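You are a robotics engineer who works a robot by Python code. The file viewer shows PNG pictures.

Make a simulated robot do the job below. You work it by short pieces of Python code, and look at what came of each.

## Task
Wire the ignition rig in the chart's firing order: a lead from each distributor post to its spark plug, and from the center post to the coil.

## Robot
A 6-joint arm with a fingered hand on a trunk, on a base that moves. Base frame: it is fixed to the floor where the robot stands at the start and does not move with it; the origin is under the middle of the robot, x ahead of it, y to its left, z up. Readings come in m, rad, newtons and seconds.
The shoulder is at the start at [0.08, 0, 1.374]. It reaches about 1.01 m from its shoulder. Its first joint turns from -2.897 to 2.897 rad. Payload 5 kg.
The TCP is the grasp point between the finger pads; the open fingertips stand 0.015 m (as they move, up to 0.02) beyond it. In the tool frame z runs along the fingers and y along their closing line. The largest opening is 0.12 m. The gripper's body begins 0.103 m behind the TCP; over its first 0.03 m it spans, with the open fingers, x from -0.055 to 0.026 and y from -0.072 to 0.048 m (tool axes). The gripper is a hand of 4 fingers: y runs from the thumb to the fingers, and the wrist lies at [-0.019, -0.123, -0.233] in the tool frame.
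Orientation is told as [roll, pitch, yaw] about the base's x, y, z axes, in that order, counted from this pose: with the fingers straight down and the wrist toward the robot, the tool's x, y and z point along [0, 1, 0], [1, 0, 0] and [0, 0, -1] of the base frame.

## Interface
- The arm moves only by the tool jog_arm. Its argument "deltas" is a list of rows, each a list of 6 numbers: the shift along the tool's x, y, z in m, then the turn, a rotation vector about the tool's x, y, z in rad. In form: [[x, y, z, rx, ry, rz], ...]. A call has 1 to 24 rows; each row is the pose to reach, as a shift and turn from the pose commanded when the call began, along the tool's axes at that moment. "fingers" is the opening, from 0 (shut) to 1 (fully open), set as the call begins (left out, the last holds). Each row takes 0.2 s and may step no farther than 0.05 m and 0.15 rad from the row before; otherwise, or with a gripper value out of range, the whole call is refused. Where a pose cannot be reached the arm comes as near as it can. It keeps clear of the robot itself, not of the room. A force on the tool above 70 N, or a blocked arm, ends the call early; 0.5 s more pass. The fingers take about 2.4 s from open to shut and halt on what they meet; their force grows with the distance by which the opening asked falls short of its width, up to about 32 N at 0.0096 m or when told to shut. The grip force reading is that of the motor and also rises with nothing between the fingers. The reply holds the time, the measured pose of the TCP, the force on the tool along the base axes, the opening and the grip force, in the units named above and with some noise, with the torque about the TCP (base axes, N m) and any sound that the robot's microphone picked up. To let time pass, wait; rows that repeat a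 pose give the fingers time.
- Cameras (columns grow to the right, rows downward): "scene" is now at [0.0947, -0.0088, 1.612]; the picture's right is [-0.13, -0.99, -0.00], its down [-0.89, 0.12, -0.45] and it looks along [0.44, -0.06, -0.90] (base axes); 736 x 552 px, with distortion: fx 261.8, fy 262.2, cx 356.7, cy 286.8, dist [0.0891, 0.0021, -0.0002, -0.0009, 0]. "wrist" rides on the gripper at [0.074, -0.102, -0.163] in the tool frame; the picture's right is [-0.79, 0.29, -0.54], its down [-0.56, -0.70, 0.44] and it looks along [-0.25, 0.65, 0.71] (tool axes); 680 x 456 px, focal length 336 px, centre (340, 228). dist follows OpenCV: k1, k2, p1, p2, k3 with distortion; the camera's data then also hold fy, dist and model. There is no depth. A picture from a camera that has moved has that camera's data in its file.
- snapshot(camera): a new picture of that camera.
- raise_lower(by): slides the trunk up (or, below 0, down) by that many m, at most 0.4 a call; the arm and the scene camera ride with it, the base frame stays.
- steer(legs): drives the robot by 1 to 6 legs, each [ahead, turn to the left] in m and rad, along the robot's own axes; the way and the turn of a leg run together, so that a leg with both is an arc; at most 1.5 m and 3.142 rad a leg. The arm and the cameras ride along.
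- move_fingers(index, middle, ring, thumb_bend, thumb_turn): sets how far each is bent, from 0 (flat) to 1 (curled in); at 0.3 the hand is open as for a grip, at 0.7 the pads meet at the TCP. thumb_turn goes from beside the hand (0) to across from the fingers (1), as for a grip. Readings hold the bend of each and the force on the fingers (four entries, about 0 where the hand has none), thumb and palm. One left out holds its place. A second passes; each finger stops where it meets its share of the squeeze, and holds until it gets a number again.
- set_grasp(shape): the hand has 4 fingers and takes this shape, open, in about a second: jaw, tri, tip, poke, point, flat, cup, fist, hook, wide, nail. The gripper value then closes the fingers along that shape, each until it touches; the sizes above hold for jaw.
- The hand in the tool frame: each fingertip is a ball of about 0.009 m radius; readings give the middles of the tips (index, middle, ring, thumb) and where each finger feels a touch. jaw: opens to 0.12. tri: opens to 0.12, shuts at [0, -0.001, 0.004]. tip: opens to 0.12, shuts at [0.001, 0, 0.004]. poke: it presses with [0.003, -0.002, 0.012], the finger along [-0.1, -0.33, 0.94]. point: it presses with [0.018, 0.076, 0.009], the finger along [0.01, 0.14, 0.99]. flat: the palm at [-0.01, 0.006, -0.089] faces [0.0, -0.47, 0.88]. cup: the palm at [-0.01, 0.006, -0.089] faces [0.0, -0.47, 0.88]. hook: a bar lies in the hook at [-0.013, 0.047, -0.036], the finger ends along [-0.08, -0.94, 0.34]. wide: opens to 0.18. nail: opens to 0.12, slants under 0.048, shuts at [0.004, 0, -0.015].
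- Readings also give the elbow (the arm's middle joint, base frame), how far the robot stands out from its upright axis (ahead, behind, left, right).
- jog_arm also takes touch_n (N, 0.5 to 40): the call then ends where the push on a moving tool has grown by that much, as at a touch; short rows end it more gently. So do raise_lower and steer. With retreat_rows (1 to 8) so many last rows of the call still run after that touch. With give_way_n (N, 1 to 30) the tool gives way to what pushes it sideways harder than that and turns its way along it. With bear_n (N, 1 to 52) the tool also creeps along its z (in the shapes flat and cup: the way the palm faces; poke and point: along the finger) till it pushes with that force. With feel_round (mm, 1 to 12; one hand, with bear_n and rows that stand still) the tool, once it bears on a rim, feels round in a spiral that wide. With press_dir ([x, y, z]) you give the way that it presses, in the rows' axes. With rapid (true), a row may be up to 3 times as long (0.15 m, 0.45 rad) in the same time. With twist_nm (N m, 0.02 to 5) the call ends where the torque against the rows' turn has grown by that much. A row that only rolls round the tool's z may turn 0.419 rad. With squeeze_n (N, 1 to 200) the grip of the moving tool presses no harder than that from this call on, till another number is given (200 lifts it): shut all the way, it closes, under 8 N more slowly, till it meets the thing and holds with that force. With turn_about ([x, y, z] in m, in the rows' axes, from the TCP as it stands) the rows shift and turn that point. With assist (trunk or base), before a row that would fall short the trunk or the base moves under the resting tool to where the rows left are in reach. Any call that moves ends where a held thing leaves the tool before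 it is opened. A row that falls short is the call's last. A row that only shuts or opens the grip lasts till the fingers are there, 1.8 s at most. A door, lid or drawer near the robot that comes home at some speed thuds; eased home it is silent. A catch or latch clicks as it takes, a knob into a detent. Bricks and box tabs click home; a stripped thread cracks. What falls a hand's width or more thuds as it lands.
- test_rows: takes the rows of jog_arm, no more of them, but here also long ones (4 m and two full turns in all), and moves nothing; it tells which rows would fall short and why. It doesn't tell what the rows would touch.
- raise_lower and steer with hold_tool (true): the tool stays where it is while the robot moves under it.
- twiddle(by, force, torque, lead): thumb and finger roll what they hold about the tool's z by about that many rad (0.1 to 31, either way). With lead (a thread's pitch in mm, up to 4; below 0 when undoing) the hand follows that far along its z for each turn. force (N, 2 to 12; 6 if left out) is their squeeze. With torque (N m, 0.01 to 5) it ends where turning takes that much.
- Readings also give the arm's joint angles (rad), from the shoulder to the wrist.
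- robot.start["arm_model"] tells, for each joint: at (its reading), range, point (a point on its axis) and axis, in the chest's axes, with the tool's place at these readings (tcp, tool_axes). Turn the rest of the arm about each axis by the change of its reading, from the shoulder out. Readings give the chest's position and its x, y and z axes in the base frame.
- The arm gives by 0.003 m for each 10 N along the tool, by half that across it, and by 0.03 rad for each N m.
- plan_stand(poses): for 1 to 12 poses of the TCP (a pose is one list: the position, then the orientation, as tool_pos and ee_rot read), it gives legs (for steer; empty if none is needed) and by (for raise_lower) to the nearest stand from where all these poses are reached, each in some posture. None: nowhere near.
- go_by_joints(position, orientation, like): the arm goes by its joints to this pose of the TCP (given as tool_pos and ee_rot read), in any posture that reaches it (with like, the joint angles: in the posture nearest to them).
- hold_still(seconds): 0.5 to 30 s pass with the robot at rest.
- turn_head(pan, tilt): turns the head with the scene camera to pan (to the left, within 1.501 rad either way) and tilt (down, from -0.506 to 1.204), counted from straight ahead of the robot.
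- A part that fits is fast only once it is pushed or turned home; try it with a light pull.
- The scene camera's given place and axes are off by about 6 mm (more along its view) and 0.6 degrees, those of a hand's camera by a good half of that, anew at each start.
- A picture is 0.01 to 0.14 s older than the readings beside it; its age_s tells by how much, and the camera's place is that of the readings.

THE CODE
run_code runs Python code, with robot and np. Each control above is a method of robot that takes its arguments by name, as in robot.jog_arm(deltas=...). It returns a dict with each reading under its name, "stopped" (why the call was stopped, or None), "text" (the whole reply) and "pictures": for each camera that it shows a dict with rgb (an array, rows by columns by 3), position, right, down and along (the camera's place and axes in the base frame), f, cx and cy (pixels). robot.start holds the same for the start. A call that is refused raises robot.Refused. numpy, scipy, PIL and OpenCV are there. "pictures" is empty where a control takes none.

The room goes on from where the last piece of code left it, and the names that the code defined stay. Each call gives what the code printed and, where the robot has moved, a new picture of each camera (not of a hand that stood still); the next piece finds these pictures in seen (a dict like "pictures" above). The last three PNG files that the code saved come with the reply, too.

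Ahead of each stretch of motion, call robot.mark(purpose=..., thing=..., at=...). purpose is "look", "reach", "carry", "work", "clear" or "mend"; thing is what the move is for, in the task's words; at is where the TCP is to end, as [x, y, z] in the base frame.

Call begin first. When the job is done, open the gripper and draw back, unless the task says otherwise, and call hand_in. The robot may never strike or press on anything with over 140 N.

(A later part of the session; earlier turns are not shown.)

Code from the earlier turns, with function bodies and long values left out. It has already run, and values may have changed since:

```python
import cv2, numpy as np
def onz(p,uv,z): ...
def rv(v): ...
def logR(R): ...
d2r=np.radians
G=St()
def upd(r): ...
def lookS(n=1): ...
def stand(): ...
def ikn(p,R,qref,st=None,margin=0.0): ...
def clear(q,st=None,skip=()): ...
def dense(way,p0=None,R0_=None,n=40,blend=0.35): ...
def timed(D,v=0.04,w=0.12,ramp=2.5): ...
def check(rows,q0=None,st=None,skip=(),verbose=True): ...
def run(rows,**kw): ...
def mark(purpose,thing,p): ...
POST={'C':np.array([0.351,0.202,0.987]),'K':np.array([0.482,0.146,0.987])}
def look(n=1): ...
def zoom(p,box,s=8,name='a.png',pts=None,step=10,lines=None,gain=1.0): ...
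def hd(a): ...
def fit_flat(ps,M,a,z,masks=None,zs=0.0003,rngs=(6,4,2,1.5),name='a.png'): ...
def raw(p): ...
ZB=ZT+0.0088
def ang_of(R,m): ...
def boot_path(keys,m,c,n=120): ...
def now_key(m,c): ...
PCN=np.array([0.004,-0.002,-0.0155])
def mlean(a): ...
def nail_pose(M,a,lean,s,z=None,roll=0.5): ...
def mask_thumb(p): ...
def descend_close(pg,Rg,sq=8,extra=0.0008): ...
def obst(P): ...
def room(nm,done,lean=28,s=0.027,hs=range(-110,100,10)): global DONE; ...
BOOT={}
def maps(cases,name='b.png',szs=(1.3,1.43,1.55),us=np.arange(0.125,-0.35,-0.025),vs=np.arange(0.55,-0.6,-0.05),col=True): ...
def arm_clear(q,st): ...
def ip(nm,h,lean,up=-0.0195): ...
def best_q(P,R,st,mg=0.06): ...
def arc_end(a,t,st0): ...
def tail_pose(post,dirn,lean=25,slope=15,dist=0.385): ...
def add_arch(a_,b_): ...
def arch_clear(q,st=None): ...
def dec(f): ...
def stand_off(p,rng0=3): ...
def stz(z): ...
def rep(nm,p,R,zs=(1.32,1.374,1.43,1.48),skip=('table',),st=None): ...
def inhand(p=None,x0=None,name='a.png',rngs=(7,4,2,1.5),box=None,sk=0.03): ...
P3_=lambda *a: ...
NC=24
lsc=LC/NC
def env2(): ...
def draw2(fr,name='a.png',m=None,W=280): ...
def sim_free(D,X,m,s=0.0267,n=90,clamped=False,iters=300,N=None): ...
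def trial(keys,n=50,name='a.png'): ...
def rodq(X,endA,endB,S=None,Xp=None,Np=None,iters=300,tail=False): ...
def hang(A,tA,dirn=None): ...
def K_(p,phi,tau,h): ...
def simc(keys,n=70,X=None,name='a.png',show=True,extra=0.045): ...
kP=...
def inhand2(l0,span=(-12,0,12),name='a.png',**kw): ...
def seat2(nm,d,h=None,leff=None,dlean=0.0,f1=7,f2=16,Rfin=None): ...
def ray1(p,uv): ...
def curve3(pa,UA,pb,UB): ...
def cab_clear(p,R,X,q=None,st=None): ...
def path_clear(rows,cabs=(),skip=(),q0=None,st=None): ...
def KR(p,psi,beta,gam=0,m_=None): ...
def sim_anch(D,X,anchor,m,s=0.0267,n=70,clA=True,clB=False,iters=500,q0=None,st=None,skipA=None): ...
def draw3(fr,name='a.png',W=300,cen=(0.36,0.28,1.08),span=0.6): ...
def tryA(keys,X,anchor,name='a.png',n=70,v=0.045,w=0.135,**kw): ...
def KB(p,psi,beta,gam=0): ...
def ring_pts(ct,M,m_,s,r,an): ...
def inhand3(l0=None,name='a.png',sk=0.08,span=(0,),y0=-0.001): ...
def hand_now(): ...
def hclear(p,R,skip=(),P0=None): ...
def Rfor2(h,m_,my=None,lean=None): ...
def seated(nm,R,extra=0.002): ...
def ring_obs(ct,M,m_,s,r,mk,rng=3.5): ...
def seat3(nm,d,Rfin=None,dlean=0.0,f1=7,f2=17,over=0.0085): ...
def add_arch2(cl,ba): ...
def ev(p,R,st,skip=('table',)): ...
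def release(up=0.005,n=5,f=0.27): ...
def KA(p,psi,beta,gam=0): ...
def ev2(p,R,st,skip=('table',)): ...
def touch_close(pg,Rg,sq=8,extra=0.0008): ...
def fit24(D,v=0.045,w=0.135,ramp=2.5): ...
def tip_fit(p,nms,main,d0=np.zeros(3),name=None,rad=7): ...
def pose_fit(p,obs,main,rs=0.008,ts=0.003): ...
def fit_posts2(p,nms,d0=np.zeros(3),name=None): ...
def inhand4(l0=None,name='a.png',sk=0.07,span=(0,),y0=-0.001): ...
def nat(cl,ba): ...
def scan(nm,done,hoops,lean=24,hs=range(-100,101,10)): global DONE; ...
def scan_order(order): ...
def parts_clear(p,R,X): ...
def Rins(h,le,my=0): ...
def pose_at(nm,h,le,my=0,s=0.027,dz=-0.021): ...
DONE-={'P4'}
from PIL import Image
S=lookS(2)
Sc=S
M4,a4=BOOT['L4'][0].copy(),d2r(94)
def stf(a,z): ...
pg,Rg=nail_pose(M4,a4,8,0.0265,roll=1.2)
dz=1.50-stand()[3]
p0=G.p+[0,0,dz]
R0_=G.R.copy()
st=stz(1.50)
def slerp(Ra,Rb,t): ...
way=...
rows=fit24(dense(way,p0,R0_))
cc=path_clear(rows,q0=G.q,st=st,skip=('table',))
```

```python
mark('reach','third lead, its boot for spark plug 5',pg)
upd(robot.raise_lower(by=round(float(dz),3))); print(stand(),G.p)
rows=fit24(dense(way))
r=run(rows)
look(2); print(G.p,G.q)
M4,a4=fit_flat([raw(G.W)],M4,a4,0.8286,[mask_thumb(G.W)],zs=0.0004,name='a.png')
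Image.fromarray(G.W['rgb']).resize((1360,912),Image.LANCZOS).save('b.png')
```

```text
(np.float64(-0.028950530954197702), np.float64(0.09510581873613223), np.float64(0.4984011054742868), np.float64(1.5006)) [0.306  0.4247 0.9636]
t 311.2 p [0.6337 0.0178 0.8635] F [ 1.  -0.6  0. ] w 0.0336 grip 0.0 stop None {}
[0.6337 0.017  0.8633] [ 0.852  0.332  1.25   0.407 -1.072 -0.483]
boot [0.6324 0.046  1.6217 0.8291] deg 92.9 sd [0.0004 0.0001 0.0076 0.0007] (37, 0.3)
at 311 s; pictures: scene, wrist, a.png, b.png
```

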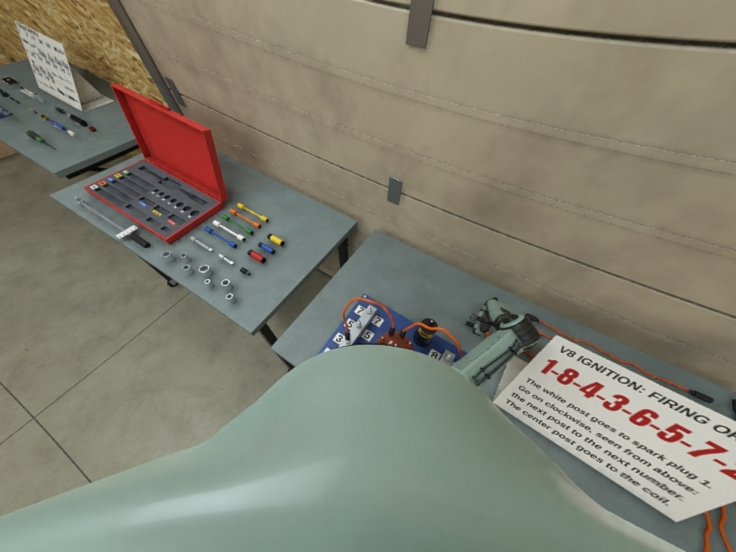

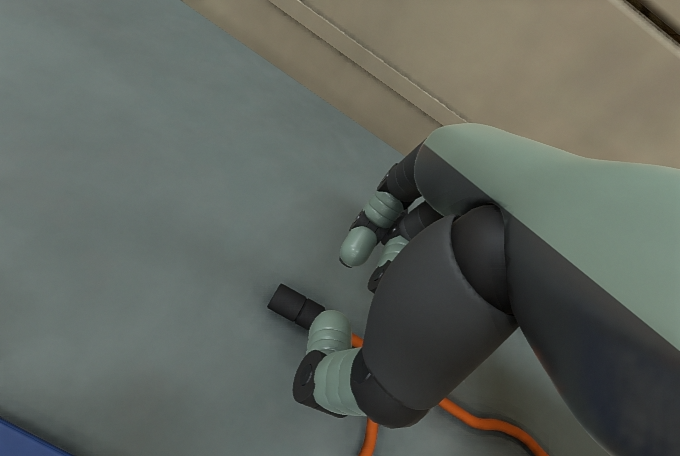

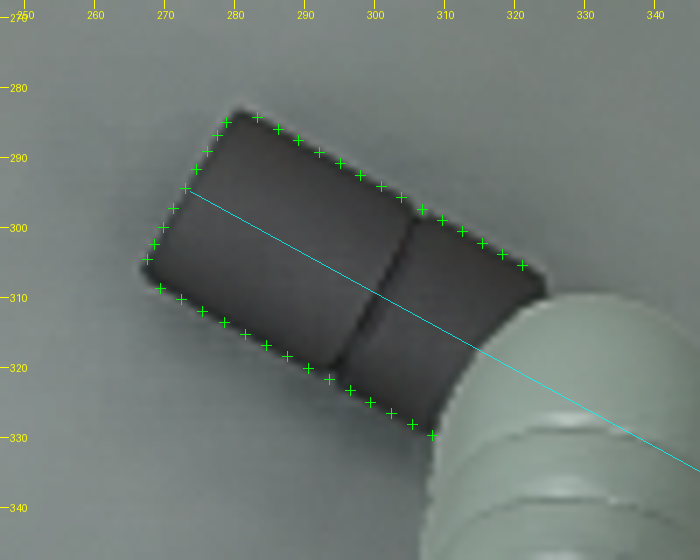

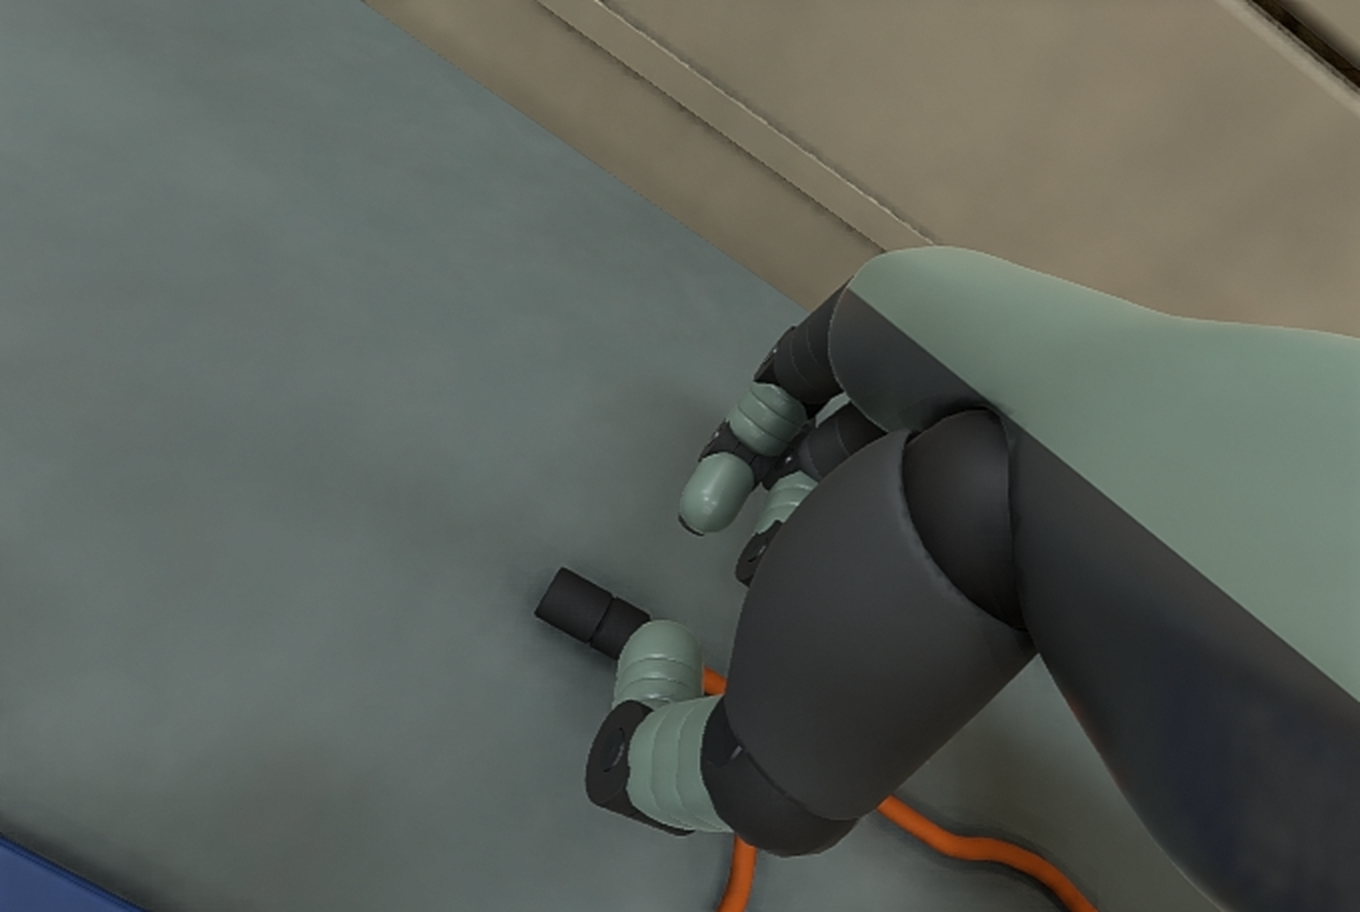

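```python
LE=9
m=mlean(d2r(LE)); c=PCN
pg,Rg=nail_pose(M4,a4,LE,0.0265,roll=1.2)
print(ev2(pg,Rg,stand()))
def resamp(P,L):
    P=np.array(P,float); s=np.r_[0,np.cumsum(np.linalg.norm(np.diff(P,axis=0),axis=1))]
    t=np.r_[0,np.cumsum(L)]
    e=(P[-1]-P[-2])/np.linalg.norm(P[-1]-P[-2]); P=np.r_[P,[P[-1]+e]]; s=np.r_[s,s[-1]+1]
    return np.array([np.interp(t,s,P[:,i]) for i in range(3)]).T
LT=np.r_[np.full(NC,lsc),0.02125,0.02125]
neck=M4-0.0425*hd(a4)
X4=resamp([neck,[0.640,-0.12,0.824],[0.662,-0.2,0.824],[0.675,-0.45,0.824]],LT)
def simF(keys,X,n=80,extra=0.045,name='a.png',q0=None,st=None,v=0.047,w=0.14,clamped=True,ev=5):
    D=boot_path(keys,m,c,n=400); rows=timed(D,v=v,w=w); cc=path_clear(rows,q0=q0,st=st,skip=('table',))
    if cc:
        Q=np.array(cc['qs']); print('q2 min %.2f q3 min %.2f q6 min %.2f q7 %.2f..%.2f'%(Q[:,1].min(),Q[:,2].min(),Q[:,4].min(),Q[:,5].min(),Q[:,5].max()))
    D2=D+[(D[-1][0]-[0,0,z],D[-1][1]) for z in np.linspace(0,extra,30)]
    o_=sim_free(D2,X,m,n=n,iters=600,clamped=clamped)
    for o in o_[::ev]+[o_[-1]]:
        Xc=o[0]; d=Xc[-1]-Xc[NC]; e=Xc[NC]-Xc[0]
        ob_=obst(Xc[2:]); k=min((k for k in ob_ if k not in('table',)),key=lambda k:ob_[k].min())
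        print((o[2]+o[3]@PCN).round(3),'tail',Xc[NC].round(3),'cable hd %.0f r %.3f'%(np.degrees(np.arctan2(e[1],e[0])),np.linalg.norm(e[:2])),'boot hd %.0f slope %.0f'%(np.degrees(np.arctan2(d[1],d[0])),np.degrees(np.arcsin(-d[2]/0.0426))),'mom %.3g'%o[4],k,round(ob_[k].min(),3))
    draw2([o_[i] for i in (n//5,2*n//5,3*n//5,4*n//5,n-1)],name)
    return o_,rows
k0=(pg+Rg@PCN,)+tuple(ang_of(Rg,m)); print(k0)
P5=POST['P5']
keys=[k0,KB((0.655,0.11,0.885),95,-8,0),KB((0.685,0.26,1.05),100,-28,0),KB((0.69,0.335,1.235),110,-12,-3),KB((0.645,0.39,1.255),142,26,-22),KB((0.58,0.425,1.215),184,45,-58),KB((0.53,0.43,1.145),202,52,-82),KB((0.478,0.415,1.07),198,58,-88),KB((0.42,0.39,1.005),186,68,-82),KB(P5+[0,0,0.053],150,84,-48)]
q_g=ikn(pg,Rg,G.q)
o_,rows=simF(keys,X4,q0=q_g)
```

```text
q2 0.36 q3 1.06 q6 -0.92 q7 -0.53 c (0.009, 'flange', 'chart') ar [-0.01, 0.181]
(array([0.6337, 0.0196, 0.83  ]), np.float64(1.6217056688958926), np.float64(-1.4716506618465443e-17), np.float64(-0.020943951023931956))
rows 35 clear (0.014, 'flange', 'chart', 0) joint margin 0.00 max step 0.19 end q [-0.66  0.19  1.31 -1.31 -1.84  0.22]
   P6D4 hand [0.1006, 'flange'] 1 arm -0.035 3
   P3D3 hand [0.01, 'thumb'] 34 arm 0.068 23
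q2 min 0.19 q3 min 1.07 q6 min -2.00 q7 -1.00..0.22
[0.634 0.02  0.83 ] tail [ 0.654 -0.388  0.825] cable hd -87 r 0.392 boot hd -60 slope -7 mom -0.00267 foot 0.02
[0.648 0.08  0.864] tail [ 0.659 -0.325  0.825] cable hd -89 r 0.389 boot hd -88 slope -7 mom -0.00392 foot 0.037
[0.66  0.134 0.904] tail [ 0.662 -0.264  0.825] cable hd -90 r 0.382 boot hd -93 slope -7 mom -0.00423 foot 0.041
[0.671 0.181 0.949] tail [ 0.667 -0.204  0.825] cable hd -91 r 0.371 boot hd -95 slope -7 mom -0.00404 foot 0.044
[0.68  0.225 0.999] tail [ 0.674 -0.141  0.825] cable hd -91 r 0.352 boot hd -97 slope -7 mom -0.00396 foot 0.05
[0.685 0.263 1.055] tail [ 0.683 -0.073  0.827] cable hd -91 r 0.322 boot hd -97 slope -3 mom -0.00449 foot 0.058
[0.688 0.29  1.12 ] tail [0.695 0.011 0.828] cable hd -89 r 0.265 boot hd -98 slope -0 mom -0.00612 foot 0.105
[0.689 0.312 1.185] tail [0.715 0.113 0.845] cable hd -83 r 0.186 boot hd -101 slope 23 mom -0.00802 wall 0.169
[0.688 0.347 1.241] tail [0.751 0.205 0.898] cable hd -66 r 0.140 boot hd 11 slope 86 mom -0.0101 wall 0.133
[0.651 0.386 1.255] tail [0.793 0.259 0.958] cable hd -42 r 0.176 boot hd 117 slope 86 mom -0.00886 wall 0.092
[0.596 0.421 1.228] tail [0.799 0.404 0.964] cable hd -5 r 0.192 boot hd 170 slope 87 mom -0.00498 wall 0.086
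[0.549 0.429 1.173] tail [0.748 0.495 0.924] cable hd 18 r 0.199 boot hd 81 slope 86 mom -0.0018 wall 0.137
[0.509 0.426 1.114] tail [0.708 0.502 0.874] cable hd 21 r 0.204 boot hd -60 slope 87 mom -0.000443 wall 0.177
[0.469 0.412 1.059] tail [0.719 0.484 0.866] cable hd 16 r 0.253 boot hd 117 slope 62 mom -0.000255 wall 0.166
[0.427 0.393 1.012] tail [0.687 0.469 0.841] cable hd 16 r 0.265 boot hd 55 slope 18 mom -0.000165 P7 0.146
[0.383 0.37  0.967] tail [0.656 0.453 0.844] cable hd 17 r 0.283 boot hd 40 slope 22 mom 1.22e-05 P5 0.105
[0.378 0.366 0.916] tail [0.664 0.436 0.828] cable hd 14 r 0.293 boot hd 66 slope -0 mom -0.00025 P5 0.055
at 311 s; pictures: a.png
```

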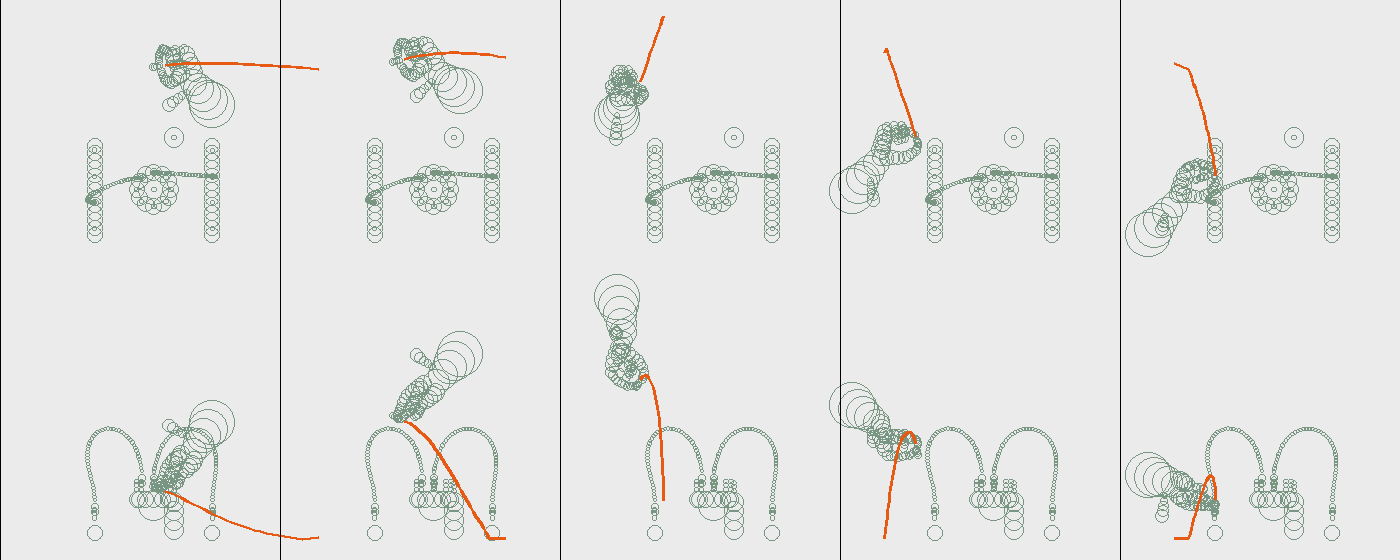

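```python
def jr(keys,q0=None,st=None,v=0.047,w=0.14):
    rows=timed(boot_path(keys,m,c,n=400),v=v,w=w); cc=check(rows,q0=q0,st=st,skip=('table',))
    if cc:
        for (p,R),q in zip(rows,cc['qs']): print((p+R@PCN).round(3),q.round(2),list(arch_clear(q,st).values()),clear(q,st,('table',)))
    return rows
keys=[k0,KB((0.648,0.06,0.90),95,-4,0),KB((0.68,0.21,1.06),100,-24,0),KB((0.69,0.33,1.225),110,-12,-3),KB((0.655,0.385,1.245),140,22,-20),KB((0.595,0.42,1.205),182,41,-56),KB((0.54,0.425,1.14),200,49,-80),KB((0.485,0.412,1.07),197,56,-86),KB((0.423,0.39,1.005),186,67,-81),KB(P5+[0,0,0.053],150,83,-48)]
rows=jr(keys,q0=q_g)
```

```text
rows 34 clear (0.012, 'flange', 'chart', 0) joint margin 0.02 max step 0.19 end q [-0.66  0.18  1.32 -1.3  -1.84  0.21]
[0.636 0.024 0.839] [ 0.85  0.36  1.09  0.45 -0.94 -0.52] [-0.011, 0.18] (0.012, 'flange', 'chart')
[0.641 0.037 0.863] [ 0.83  0.35  1.17  0.45 -1.01 -0.48] [-0.01, 0.177] (0.02, 'flange', 'chart')
[0.648 0.06  0.9  ] [ 0.8   0.35  1.26  0.46 -1.1  -0.42] [-0.009, 0.173] (0.035, 'flange', 'chart')
[0.656 0.088 0.935] [ 0.78  0.36  1.33  0.5  -1.18 -0.35] [-0.005, 0.169] (0.052, 'flange', 'chart')
[0.663 0.119 0.967] [ 0.75  0.39  1.36  0.56 -1.25 -0.28] [0.003, 0.164] (0.072, 'flange', 'chart')
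[0.67  0.151 0.998] [ 0.72  0.41  1.38  0.62 -1.3  -0.21] [0.007, 0.158] (0.094, 'flange', 'chart')
[0.676 0.183 1.03 ] [ 0.68  0.44  1.41  0.66 -1.34 -0.14] [0.008, 0.152] (0.117, 'fore', 'D7')
[0.68  0.213 1.064] [ 0.64  0.47  1.45  0.66 -1.39 -0.06] [0.014, 0.144] (0.116, 'fore', 'D7')
[0.683 0.24  1.101] [ 0.59  0.5   1.51  0.62 -1.45  0.01] [0.028, 0.134] (0.117, 'fore', 'D7')
[0.686 0.266 1.14 ] [ 0.54  0.56  1.55  0.58 -1.53  0.06] [0.033, 0.122] (0.123, 'fore', 'D7')
[0.688 0.292 1.179] [ 0.48  0.63  1.58  0.53 -1.62  0.1 ] [0.038, 0.112] (0.123, 'fore', 'D4')
[0.69  0.32  1.217] [ 0.41  0.72  1.57  0.46 -1.71  0.1 ] [0.048, 0.107] (0.126, 'ring', 'wall')
[0.689 0.341 1.23 ] [ 0.35  0.78  1.53  0.39 -1.77  0.03] [0.067, 0.106] (0.124, 'ring', 'wall')
[0.685 0.353 1.235] [ 0.3   0.82  1.5   0.31 -1.83 -0.06] [0.084, 0.106] (0.126, 'ring', 'wall')
[0.679 0.361 1.239] [ 0.26  0.86  1.48  0.23 -1.87 -0.15] [0.099, 0.106] (0.13, 'ring', 'wall')
[0.673 0.369 1.242] [ 0.21  0.88  1.47  0.14 -1.91 -0.25] [0.113, 0.104] (0.137, 'ring', 'wall')
[0.666 0.375 1.244] [ 0.16  0.89  1.46  0.04 -1.94 -0.35] [0.126, 0.102] (0.146, 'ring', 'wall')
[0.658 0.382 1.245] [ 0.1   0.89  1.46 -0.06 -1.97 -0.46] [0.136, 0.098] (0.156, 'palm', 'wall')
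[0.649 0.39  1.244] [ 0.05  0.9   1.45 -0.15 -1.98 -0.57] [0.147, 0.094] (0.167, 'palm', 'wall')
[0.64  0.398 1.241] [ 0.    0.89  1.45 -0.24 -1.99 -0.67] [0.156, 0.09] (0.18, 'palm', 'wall')
[0.631 0.405 1.234] [-0.05  0.87  1.45 -0.34 -1.98 -0.77] [0.163, 0.084] (0.182, 'fore', 'D3')
[0.62  0.412 1.226] [-0.11  0.84  1.45 -0.45 -1.97 -0.87] [0.168, 0.077] (0.179, 'fore', 'D3')
[0.606 0.417 1.215] [-0.17  0.79  1.47 -0.56 -1.93 -0.94] [0.171, 0.07] (0.174, 'fore', 'D3')
[0.591 0.421 1.201] [-0.23  0.73  1.5  -0.69 -1.89 -0.99] [0.175, 0.067] (0.169, 'fore', 'D3')
[0.573 0.423 1.181] [-0.3   0.65  1.51 -0.82 -1.83 -1.01] [0.179, 0.072] (0.166, 'fore', 'D3')
[0.548 0.425 1.149] [-0.37  0.57  1.48 -0.95 -1.77 -0.93] [0.187, 0.077] (0.16, 'fore', 'D1')
[0.519 0.422 1.113] [-0.42  0.5   1.43 -1.05 -1.77 -0.77] [0.195, 0.078] (0.156, 'fore', 'D1')
[0.491 0.414 1.077] [-0.46  0.45  1.39 -1.1  -1.78 -0.61] [0.201, 0.077] (0.154, 'fore', 'D1')
[0.461 0.404 1.044] [-0.5   0.37  1.39 -1.14 -1.79 -0.45] [0.196, 0.074] (0.124, 'idx', 'P7')
[0.43  0.393 1.012] [-0.55  0.31  1.38 -1.17 -1.81 -0.26] [0.174, 0.061] (0.089, 'idx', 'P7')
[0.407 0.382 0.99 ] [-0.58  0.27  1.35 -1.2  -1.84 -0.07] [0.162, 0.042] (0.067, 'idx', 'P7')
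[0.388 0.372 0.971] [-0.62  0.23  1.32 -1.25 -1.86  0.11] [0.156, 0.025] (0.042, 'thumb', 'P3')
[0.379 0.367 0.962] [-0.65  0.2   1.31 -1.29 -1.85  0.2 ] [0.154, 0.016] (0.026, 'thumb', 'P3')
[0.378 0.366 0.961] [-0.66  0.18  1.32 -1.3  -1.84  0.21] [0.153, 0.013] (0.023, 'thumb', 'P3')
at 311 s; pictures: none, as the robot has not moved
```

```python
keys=[k0,KB((0.648,0.06,0.90),95,-4,0),KB((0.68,0.21,1.055),100,-22,0),KB((0.69,0.325,1.195),111,-12,-4),KB((0.657,0.382,1.215),140,19,-21),KB((0.598,0.418,1.18),181,39,-56),KB((0.543,0.424,1.125),199,48,-79),KB((0.485,0.412,1.063),197,56,-86),KB((0.423,0.39,1.003),186,67,-81),KB(P5+[0,0,0.053],150,83,-48)]
o_,rows=simF(keys,X4,q0=q_g)
D=boot_path(keys,m,c,n=400)
for i in (250,260,270,280,290):
    print(i,(D[i][0]+D[i][1]@PCN).round(3),len(fit24(D[:i+1])),len(timed(D[i:],v=0.035,w=0.12)))
```

```text
rows 33 clear (0.012, 'flange', 'chart', 0) joint margin 0.05 max step 0.19 end q [-0.66  0.18  1.32 -1.3  -1.84  0.21]
   P6D4 hand [0.1036, 'flange'] 0 arm -0.01 0
   P3D3 hand [0.0098, 'thumb'] 32 arm 0.065 22
q2 min 0.18 q3 min 1.09 q6 min -1.96 q7 -0.98..0.21
[0.634 0.02  0.83 ] tail [ 0.654 -0.388  0.825] cable hd -87 r 0.392 boot hd -60 slope -7 mom -0.00267 foot 0.02
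[0.645 0.051 0.887] tail [ 0.661 -0.351  0.825] cable hd -88 r 0.386 boot hd -88 slope -7 mom -0.00486 foot 0.038
[0.656 0.09  0.937] tail [ 0.663 -0.301  0.825] cable hd -89 r 0.375 boot hd -92 slope -7 mom -0.00505 foot 0.042
[0.666 0.133 0.979] tail [ 0.668 -0.243  0.825] cable hd -90 r 0.361 boot hd -95 slope -7 mom -0.00493 foot 0.045
[0.675 0.177 1.021] tail [ 0.675 -0.179  0.825] cable hd -90 r 0.341 boot hd -96 slope -7 mom -0.00491 foot 0.051
[0.681 0.219 1.066] tail [ 0.683 -0.109  0.828] cable hd -90 r 0.314 boot hd -98 slope -0 mom -0.00537 foot 0.058
[0.685 0.26  1.119] tail [ 0.696 -0.017  0.828] cable hd -88 r 0.263 boot hd -98 slope 0 mom -0.00674 foot 0.087
[0.689 0.299 1.169] tail [0.718 0.088 0.839] cable hd -83 r 0.198 boot hd -102 slope 14 mom -0.00814 wall 0.166
[0.685 0.349 1.206] tail [0.751 0.182 0.873] cable hd -69 r 0.165 boot hd -111 slope 72 mom -0.0103 wall 0.134
[0.652 0.387 1.215] tail [0.804 0.275 0.915] cable hd -36 r 0.174 boot hd 36 slope 86 mom -0.00864 wall 0.081
[0.604 0.417 1.184] tail [0.805 0.409 0.913] cable hd -2 r 0.188 boot hd 180 slope 86 mom -0.00486 wall 0.08
[0.554 0.424 1.136] tail [0.751 0.487 0.881] cable hd 18 r 0.196 boot hd -15 slope 87 mom -0.00168 wall 0.133
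[0.509 0.418 1.089] tail [0.743 0.494 0.871] cable hd 18 r 0.236 boot hd -155 slope 83 mom -0.000516 wall 0.142
[0.468 0.407 1.046] tail [0.717 0.462 0.848] cable hd 12 r 0.247 boot hd 54 slope 28 mom -0.000447 wall 0.146
[0.424 0.39  1.004] tail [0.698 0.468 0.844] cable hd 16 r 0.280 boot hd 31 slope 22 mom -0.000195 P7 0.137
[0.381 0.368 0.964] tail [0.659 0.435 0.843] cable hd 14 r 0.284 boot hd 37 slope 21 mom -0.000281 P5 0.102
[0.378 0.366 0.916] tail [0.669 0.42  0.828] cable hd 11 r 0.295 boot hd 62 slope -0 mom -0.000322 P5 0.055
250 [0.596 0.418 1.179] 24 14
260 [0.586 0.42  1.169] 24 13
270 [0.573 0.422 1.157] 24 12
280 [0.559 0.424 1.142] 24 11
290 [0.541 0.424 1.123] 25 11
at 311 s; pictures: a.png
```

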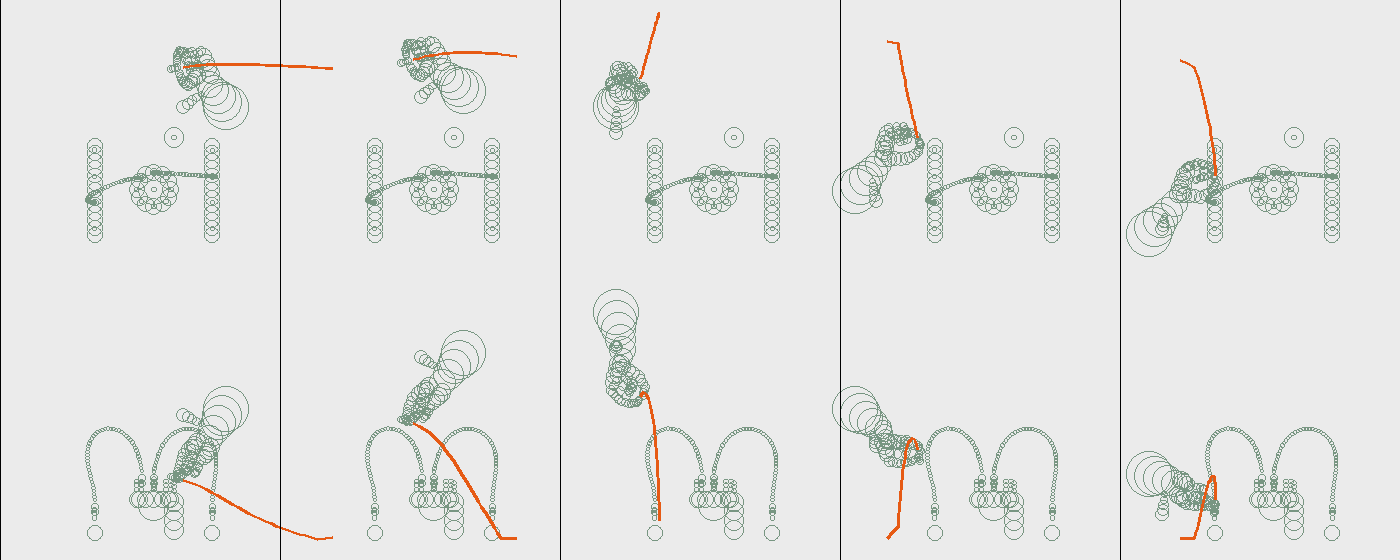

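```python
KEY4=keys
ok=descend_close(pg,Rg,sq=8)
look(1)
G.ih=np.array([d2r(LE),0,0.0265,0,0,0.0088])
try:
    inhand4(LE,name='a.png')
except Exception as e: print('fit',e)
print(G.p+G.R@PCN, G.r['gripper_width'])
```

```text
t 315.1 p [0.6358 0.0184 0.8139] F [0.4 0.4 2.5] w 0.0316 grip 0.1 stop stopped in row 16: the force on the tool changed by as much as was asked; the commanded pose now lies on the row's line, as far along as the tool got {'touch': [[0.0008, 0.0246, -0.0062], None, None, None]}
tips over table [0.0093 0.0111] [2.6, 0.1, 0.0, 0.1, 0.0, 0.1]
t 317.2 p [0.6342 0.017  0.8144] F [ 0.6 -0.7  1.3] w 0.0122 grip 7.8 stop None {'touch': [[0.005, 0.008, -0.0138], None, None, [0.0033, -0.0094, -0.0166]]}
ff [8.0, 0.0, 0.1, 0.0, 6.7, 0.1] tips over table [0.0103 0.0126]
in hand: lean 10.0 m_y -1.6 s 0.0284 off -0.0026 y 0.0000 r 0.0089 ring 0.0189 n 32 13 M [ 0.032  -0.0041 -0.0137] [(np.float64(-33.0), [10.0, -2.0]), (np.float64(-32.9), [10.0, -2.0]), (np.float64(-24.6), [9.0, -2.0])]
[0.6345 0.0192 0.8289] 0.0122
at 317 s; pictures: scene, wrist, a.png
```

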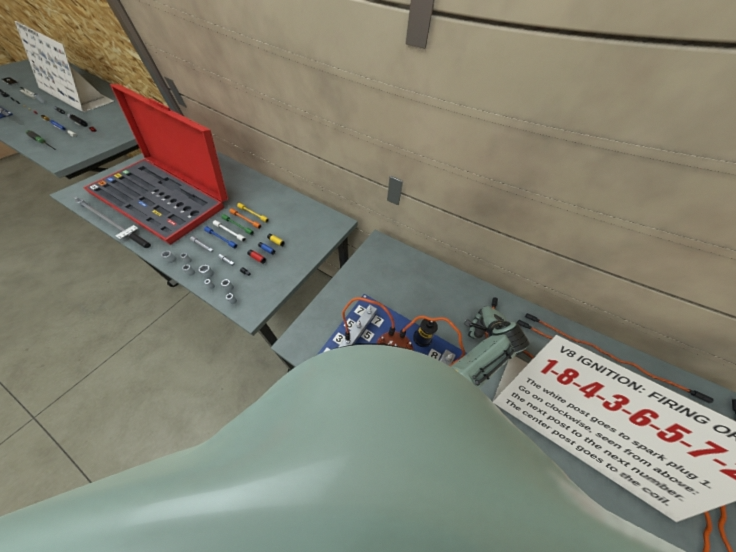

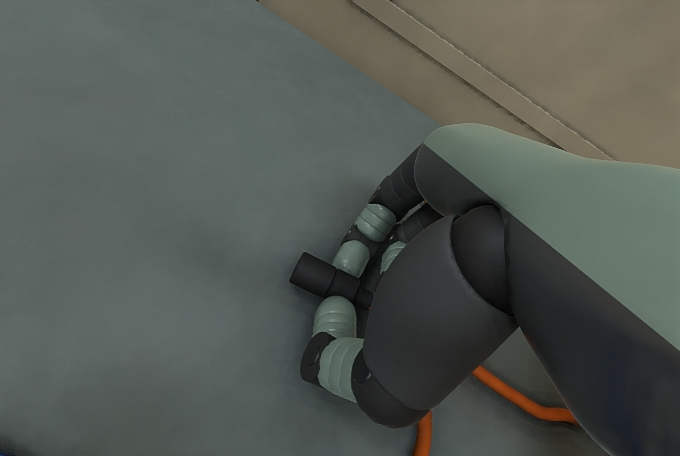

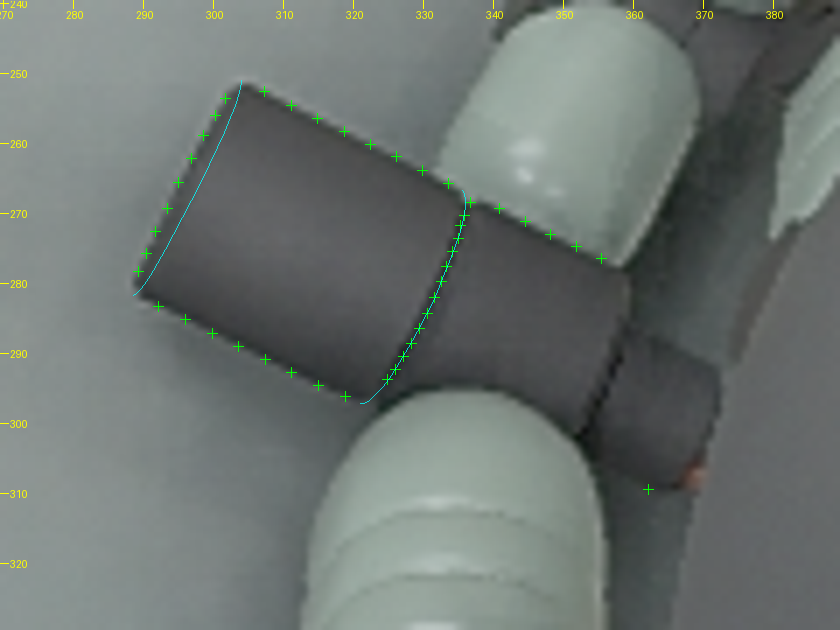

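```python
keys=[now_key(m,c)]+KEY4[1:]
D=boot_path(keys,m,c,n=400)
rows1=fit24(D[:279]); rows2=timed(D[278:],v=0.035,w=0.12)
print(len(rows1),len(rows2))
mark('carry','third lead to spark plug 5',D[-1][0])
r=run(rows1,fingers=0.0,squeeze_n=30)
if not r['stopped'] and r['gripper_width']>0.006:
    r=run(rows2)
look(1)
try:
    inhand4(4,span=(-8,0,8),name='a.png')
except Exception as e: print('fit',e)
d5=fit_posts2(raw(G.W),['P5','P7','P1'],np.array([0,0.003,0]),name='b.png')
```

```text
24 12
t 322.5 p [0.5693 0.4112 1.1412] F [-0.2  0.2  0.5] w 0.0096 grip 13.7 stop None {'touch': [[0.0054, 0.0058, -0.0156], None, None, [0.004, -0.0104, -0.016]]}
t 325.6 p [0.3828 0.3518 0.9614] F [-0.6  0.2 -0.7] w 0.0104 grip 13.3 stop None {'touch': [[0.0038, 0.0059, -0.0145], None, None, [0.0035, -0.0106, -0.0162]]}
in hand: lean -4.0 m_y -5.5 s 0.0296 off -0.0023 y 0.0001 r 0.0088 ring 0.0197 n 33 16 M [ 0.0327 -0.0067 -0.0205] [(np.float64(-34.1), [-4.0, -5.0]), (np.float64(-33.7), [-4.0, -5.0]), (np.float64(-33.6), [-4.0, -5.0])]
posts [ 0.4  2.  -1. ] posts shift [ 0.1 -0.1 -0. ] sd [0.8 0.7 0.4] n 46 med res 0.44
at 326 s; pictures: scene, wrist, a.png, b.png
```

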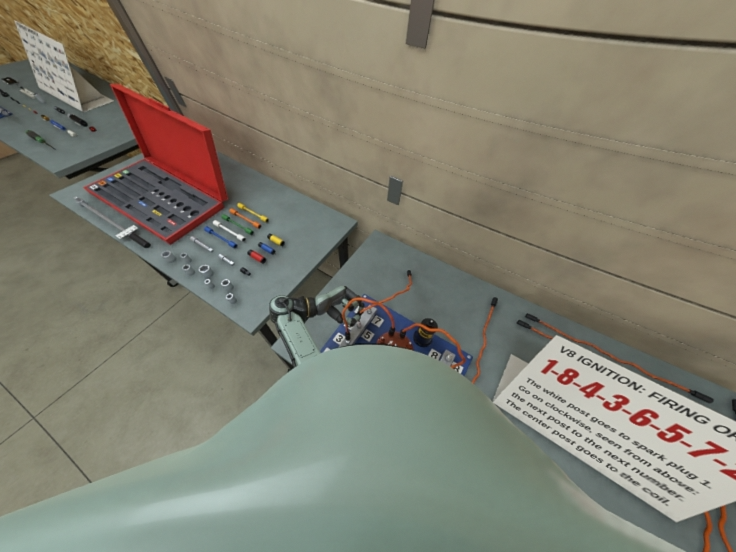

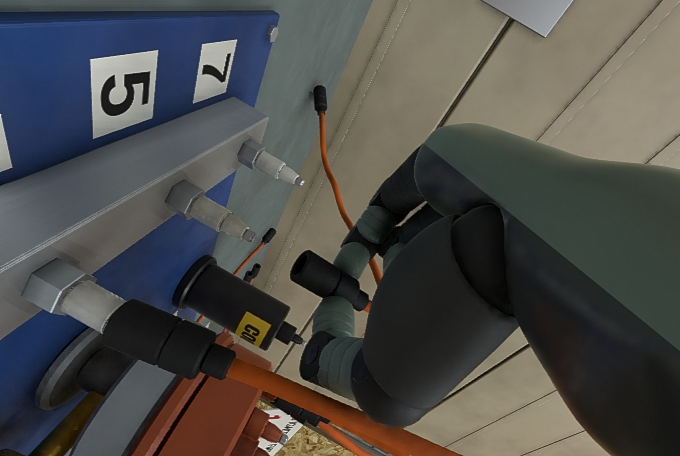

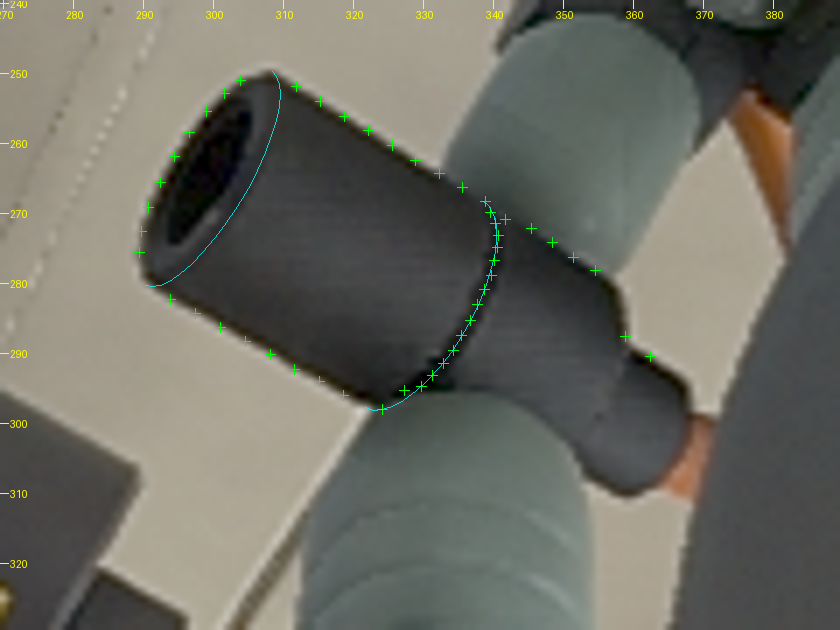

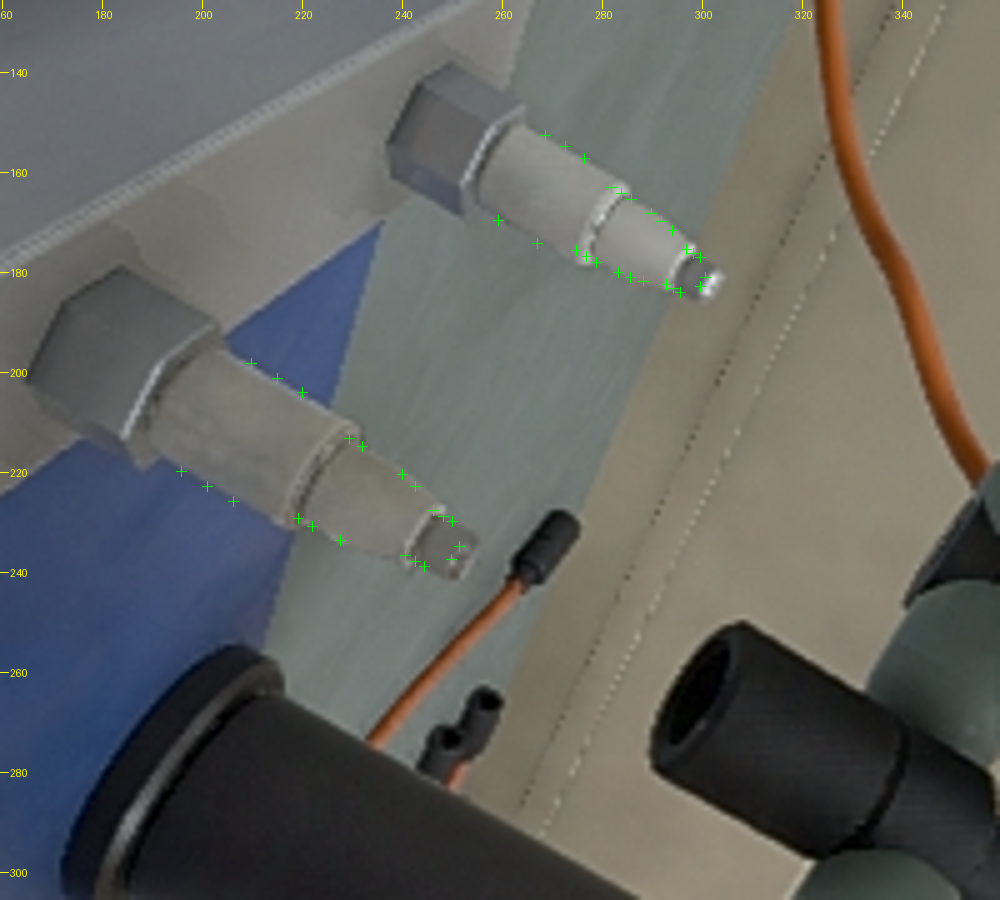

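```python
print(np.degrees(np.arctan2(G.R[1,2],G.R[0,2])),np.degrees(np.arcsin(-G.R[2,2])), G.R@G.bm)
for h in (-76,-80):
  for le in (0,3,6):
    for my in (-5.5,-2):
        R=Rfor2(h,G.bm,my,le); p,_=seated('P5',R); p=p+d5
        print(h,le,my,'tilt %.1f'%np.degrees(np.arccos(-(R@G.bm)[2])),hclear(p,R,skip=('P5',)),ev2(p,R,stand(),skip=('P5',)))
```

```text
-79.04757896489757 13.796975847623122 [-0.2403  0.2601 -0.9352]
-76 0 -5.5 tilt 4.0 [(-0.0044, 'cam', 'table'), (0.0085, 'thumb', 'P3')] q2 0.34 q3 0.71 q6 -1.86 q7 0.60 c (-0.004, 'cam', 'table') ar [0.172, 0.023]
-76 0 -2 tilt 5.3 [(0.0017, 'cam', 'table'), (0.0083, 'thumb', 'P3')] q2 0.32 q3 0.77 q6 -1.84 q7 0.52 c (0.002, 'cam', 'table') ar [0.171, 0.022]
-76 3 -5.5 tilt 7.0 [(0.0036, 'cam', 'table'), (0.0085, 'thumb', 'P3')] q2 0.30 q3 0.80 q6 -1.84 q7 0.58 c (0.004, 'cam', 'table') ar [0.172, 0.022]
-76 3 -2 tilt 7.8 [(0.0083, 'thumb', 'P3'), (0.0097, 'cam', 'table')] q2 0.29 q3 0.85 q6 -1.83 q7 0.51 c (0.008, 'thumb', 'P3') ar [0.172, 0.021]
-76 6 -5.5 tilt 9.9 [(0.0085, 'thumb', 'P3'), (0.0118, 'cam', 'table')] q2 0.28 q3 0.89 q6 -1.83 q7 0.57 c (0.008, 'thumb', 'P3') ar [0.172, 0.022]
-76 6 -2 tilt 10.6 [(0.0083, 'thumb', 'P3'), (0.0179, 'cam', 'table')] q2 0.26 q3 0.93 q6 -1.81 q7 0.50 c (0.008, 'thumb', 'P3') ar [0.172, 0.02]
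-80 0 -5.5 tilt 4.0 [(-0.0044, 'cam', 'table'), (0.0109, 'thumb', 'P3')] q2 0.41 q3 0.60 q6 -1.90 q7 0.66 c (-0.004, 'cam', 'table') ar [0.173, 0.025]
-80 0 -2 tilt 5.3 [(0.0017, 'cam', 'table'), (0.0108, 'thumb', 'P3')] q2 0.38 q3 0.67 q6 -1.88 q7 0.57 c (0.002, 'cam', 'table') ar [0.172, 0.024]
-80 3 -5.5 tilt 7.0 [(0.0036, 'cam', 'table'), (0.011, 'thumb', 'P3')] q2 0.36 q3 0.71 q6 -1.89 q7 0.63 c (0.004, 'cam', 'table') ar [0.173, 0.025]
-80 3 -2 tilt 7.8 [(0.0097, 'cam', 'table'), (0.0108, 'thumb', 'P3')] q2 0.35 q3 0.77 q6 -1.87 q7 0.55 c (0.01, 'cam', 'table') ar [0.172, 0.023]
-80 6 -5.5 tilt 9.9 [(0.011, 'thumb', 'P3'), (0.0118, 'cam', 'table')] q2 0.33 q3 0.80 q6 -1.87 q7 0.61 c (0.011, 'thumb', 'P3') ar [0.173, 0.024]
-80 6 -2 tilt 10.6 [(0.0108, 'thumb', 'P3'), (0.0179, 'cam', 'table')] q2 0.31 q3 0.85 q6 -1.86 q7 0.53 c (0.011, 'thumb', 'P3') ar [0.172, 0.023]
at 326 s; pictures: none, as the robot has not moved
```

```python
Rf=Rfor2(-78,G.bm,-2,4.5)
ok=seat3('P5',d5,Rf)
print(ok)
look(1); zoom(G.W,(220,190,420,340),5,'a.png',gain=1.5)
```

```text
mouth-post [-0.008   0.0076  0.0307] tilt 9.2 turn 11.7
t 330.4 p [0.3831 0.3519 0.9264] F [-1.4 -0.1 -2.7] w 0.0072 grip 30.4 stop stopped in row 12: the force on the tool changed by as much as was asked; the commanded pose now lies on the row's line, as far along as the tool got {'touch': [[0.0049, 0.0085, -0.0148], None, None, [0.0045, -0.0081, -0.0178]]}
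pinch rel [-0.0027  0.001  -0.0125] F [-1.4 -0.1 -2.7]
t 332.5 p [0.3879 0.3514 0.9216] F [-0.1 -0.2 -2. ] w 0.0059 grip 30.0 stop stopped in row 7: the force on the tool changed by as much as was asked; the commanded pose now lies on the row's line, as far along as the tool got {'touch': [[0.0051, 0.0077, -0.0149], None, None, [0.0033, -0.009, -0.0172]], 'heard': 'snap'}
pinch rel [ 0.0022  0.0006 -0.0173] snap [27.6, 0.0, 0.0, 0.0, 27.4, 0.1]
True
at 332 s; pictures: scene, wrist, a.png
```

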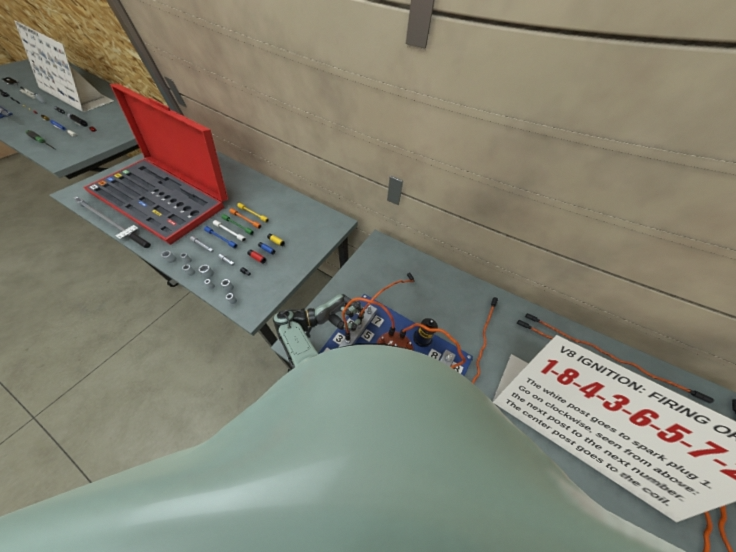

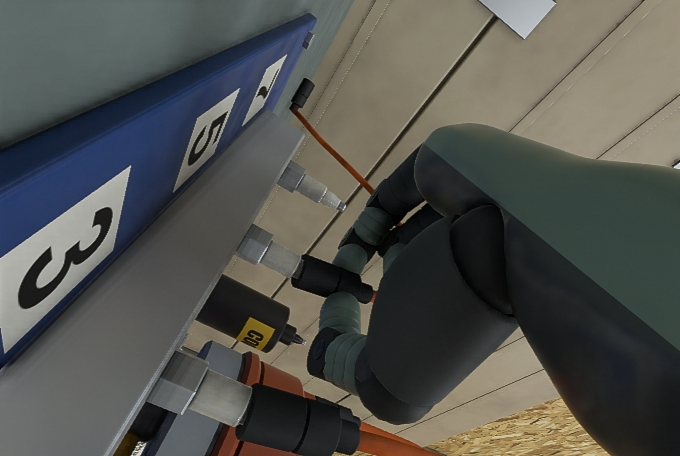

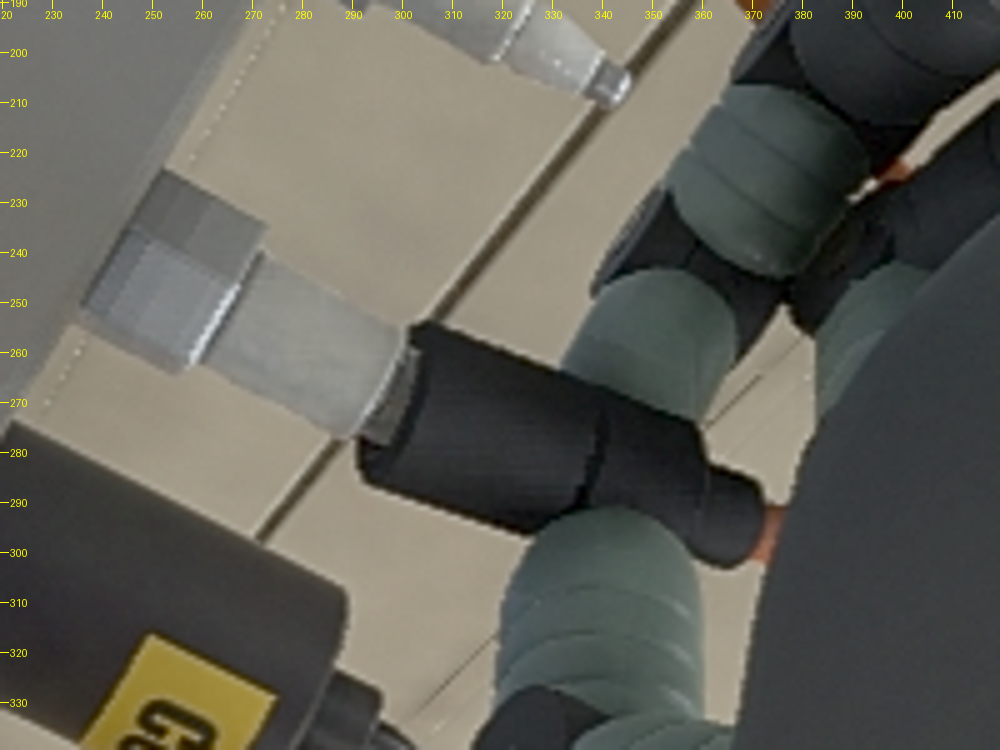

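```python
mark('clear','third lead on spark plug 5',G.p+[0,0.05,0.005])
R0_=G.R.copy(); p0=G.p.copy()
r=run([(p0+[-0.002,0,0.002],R0_)]+[(p0+[-0.003,0,0.004],R0_)]*3,fingers=0.27)
DONE.add('P5')
look(2); lookS(2); zoom(G.W,(220,190,420,340),5,'a.png',gain=1.5); zoom(G.S,(320,250,470,360),7,'b.png'); zoom(G.W,(260,50,380,170),7,'c.png',gain=1.5)
```

```text
t 333.7 p [0.3842 0.3505 0.9261] F [2.1 1.  2.5] w 0.0357 grip 0.1 stop None {'touch': [None, None, None, [0.0024, -0.0628, -0.0301]]}
at 335 s; pictures: scene, wrist, a.png, b.png, c.png
```

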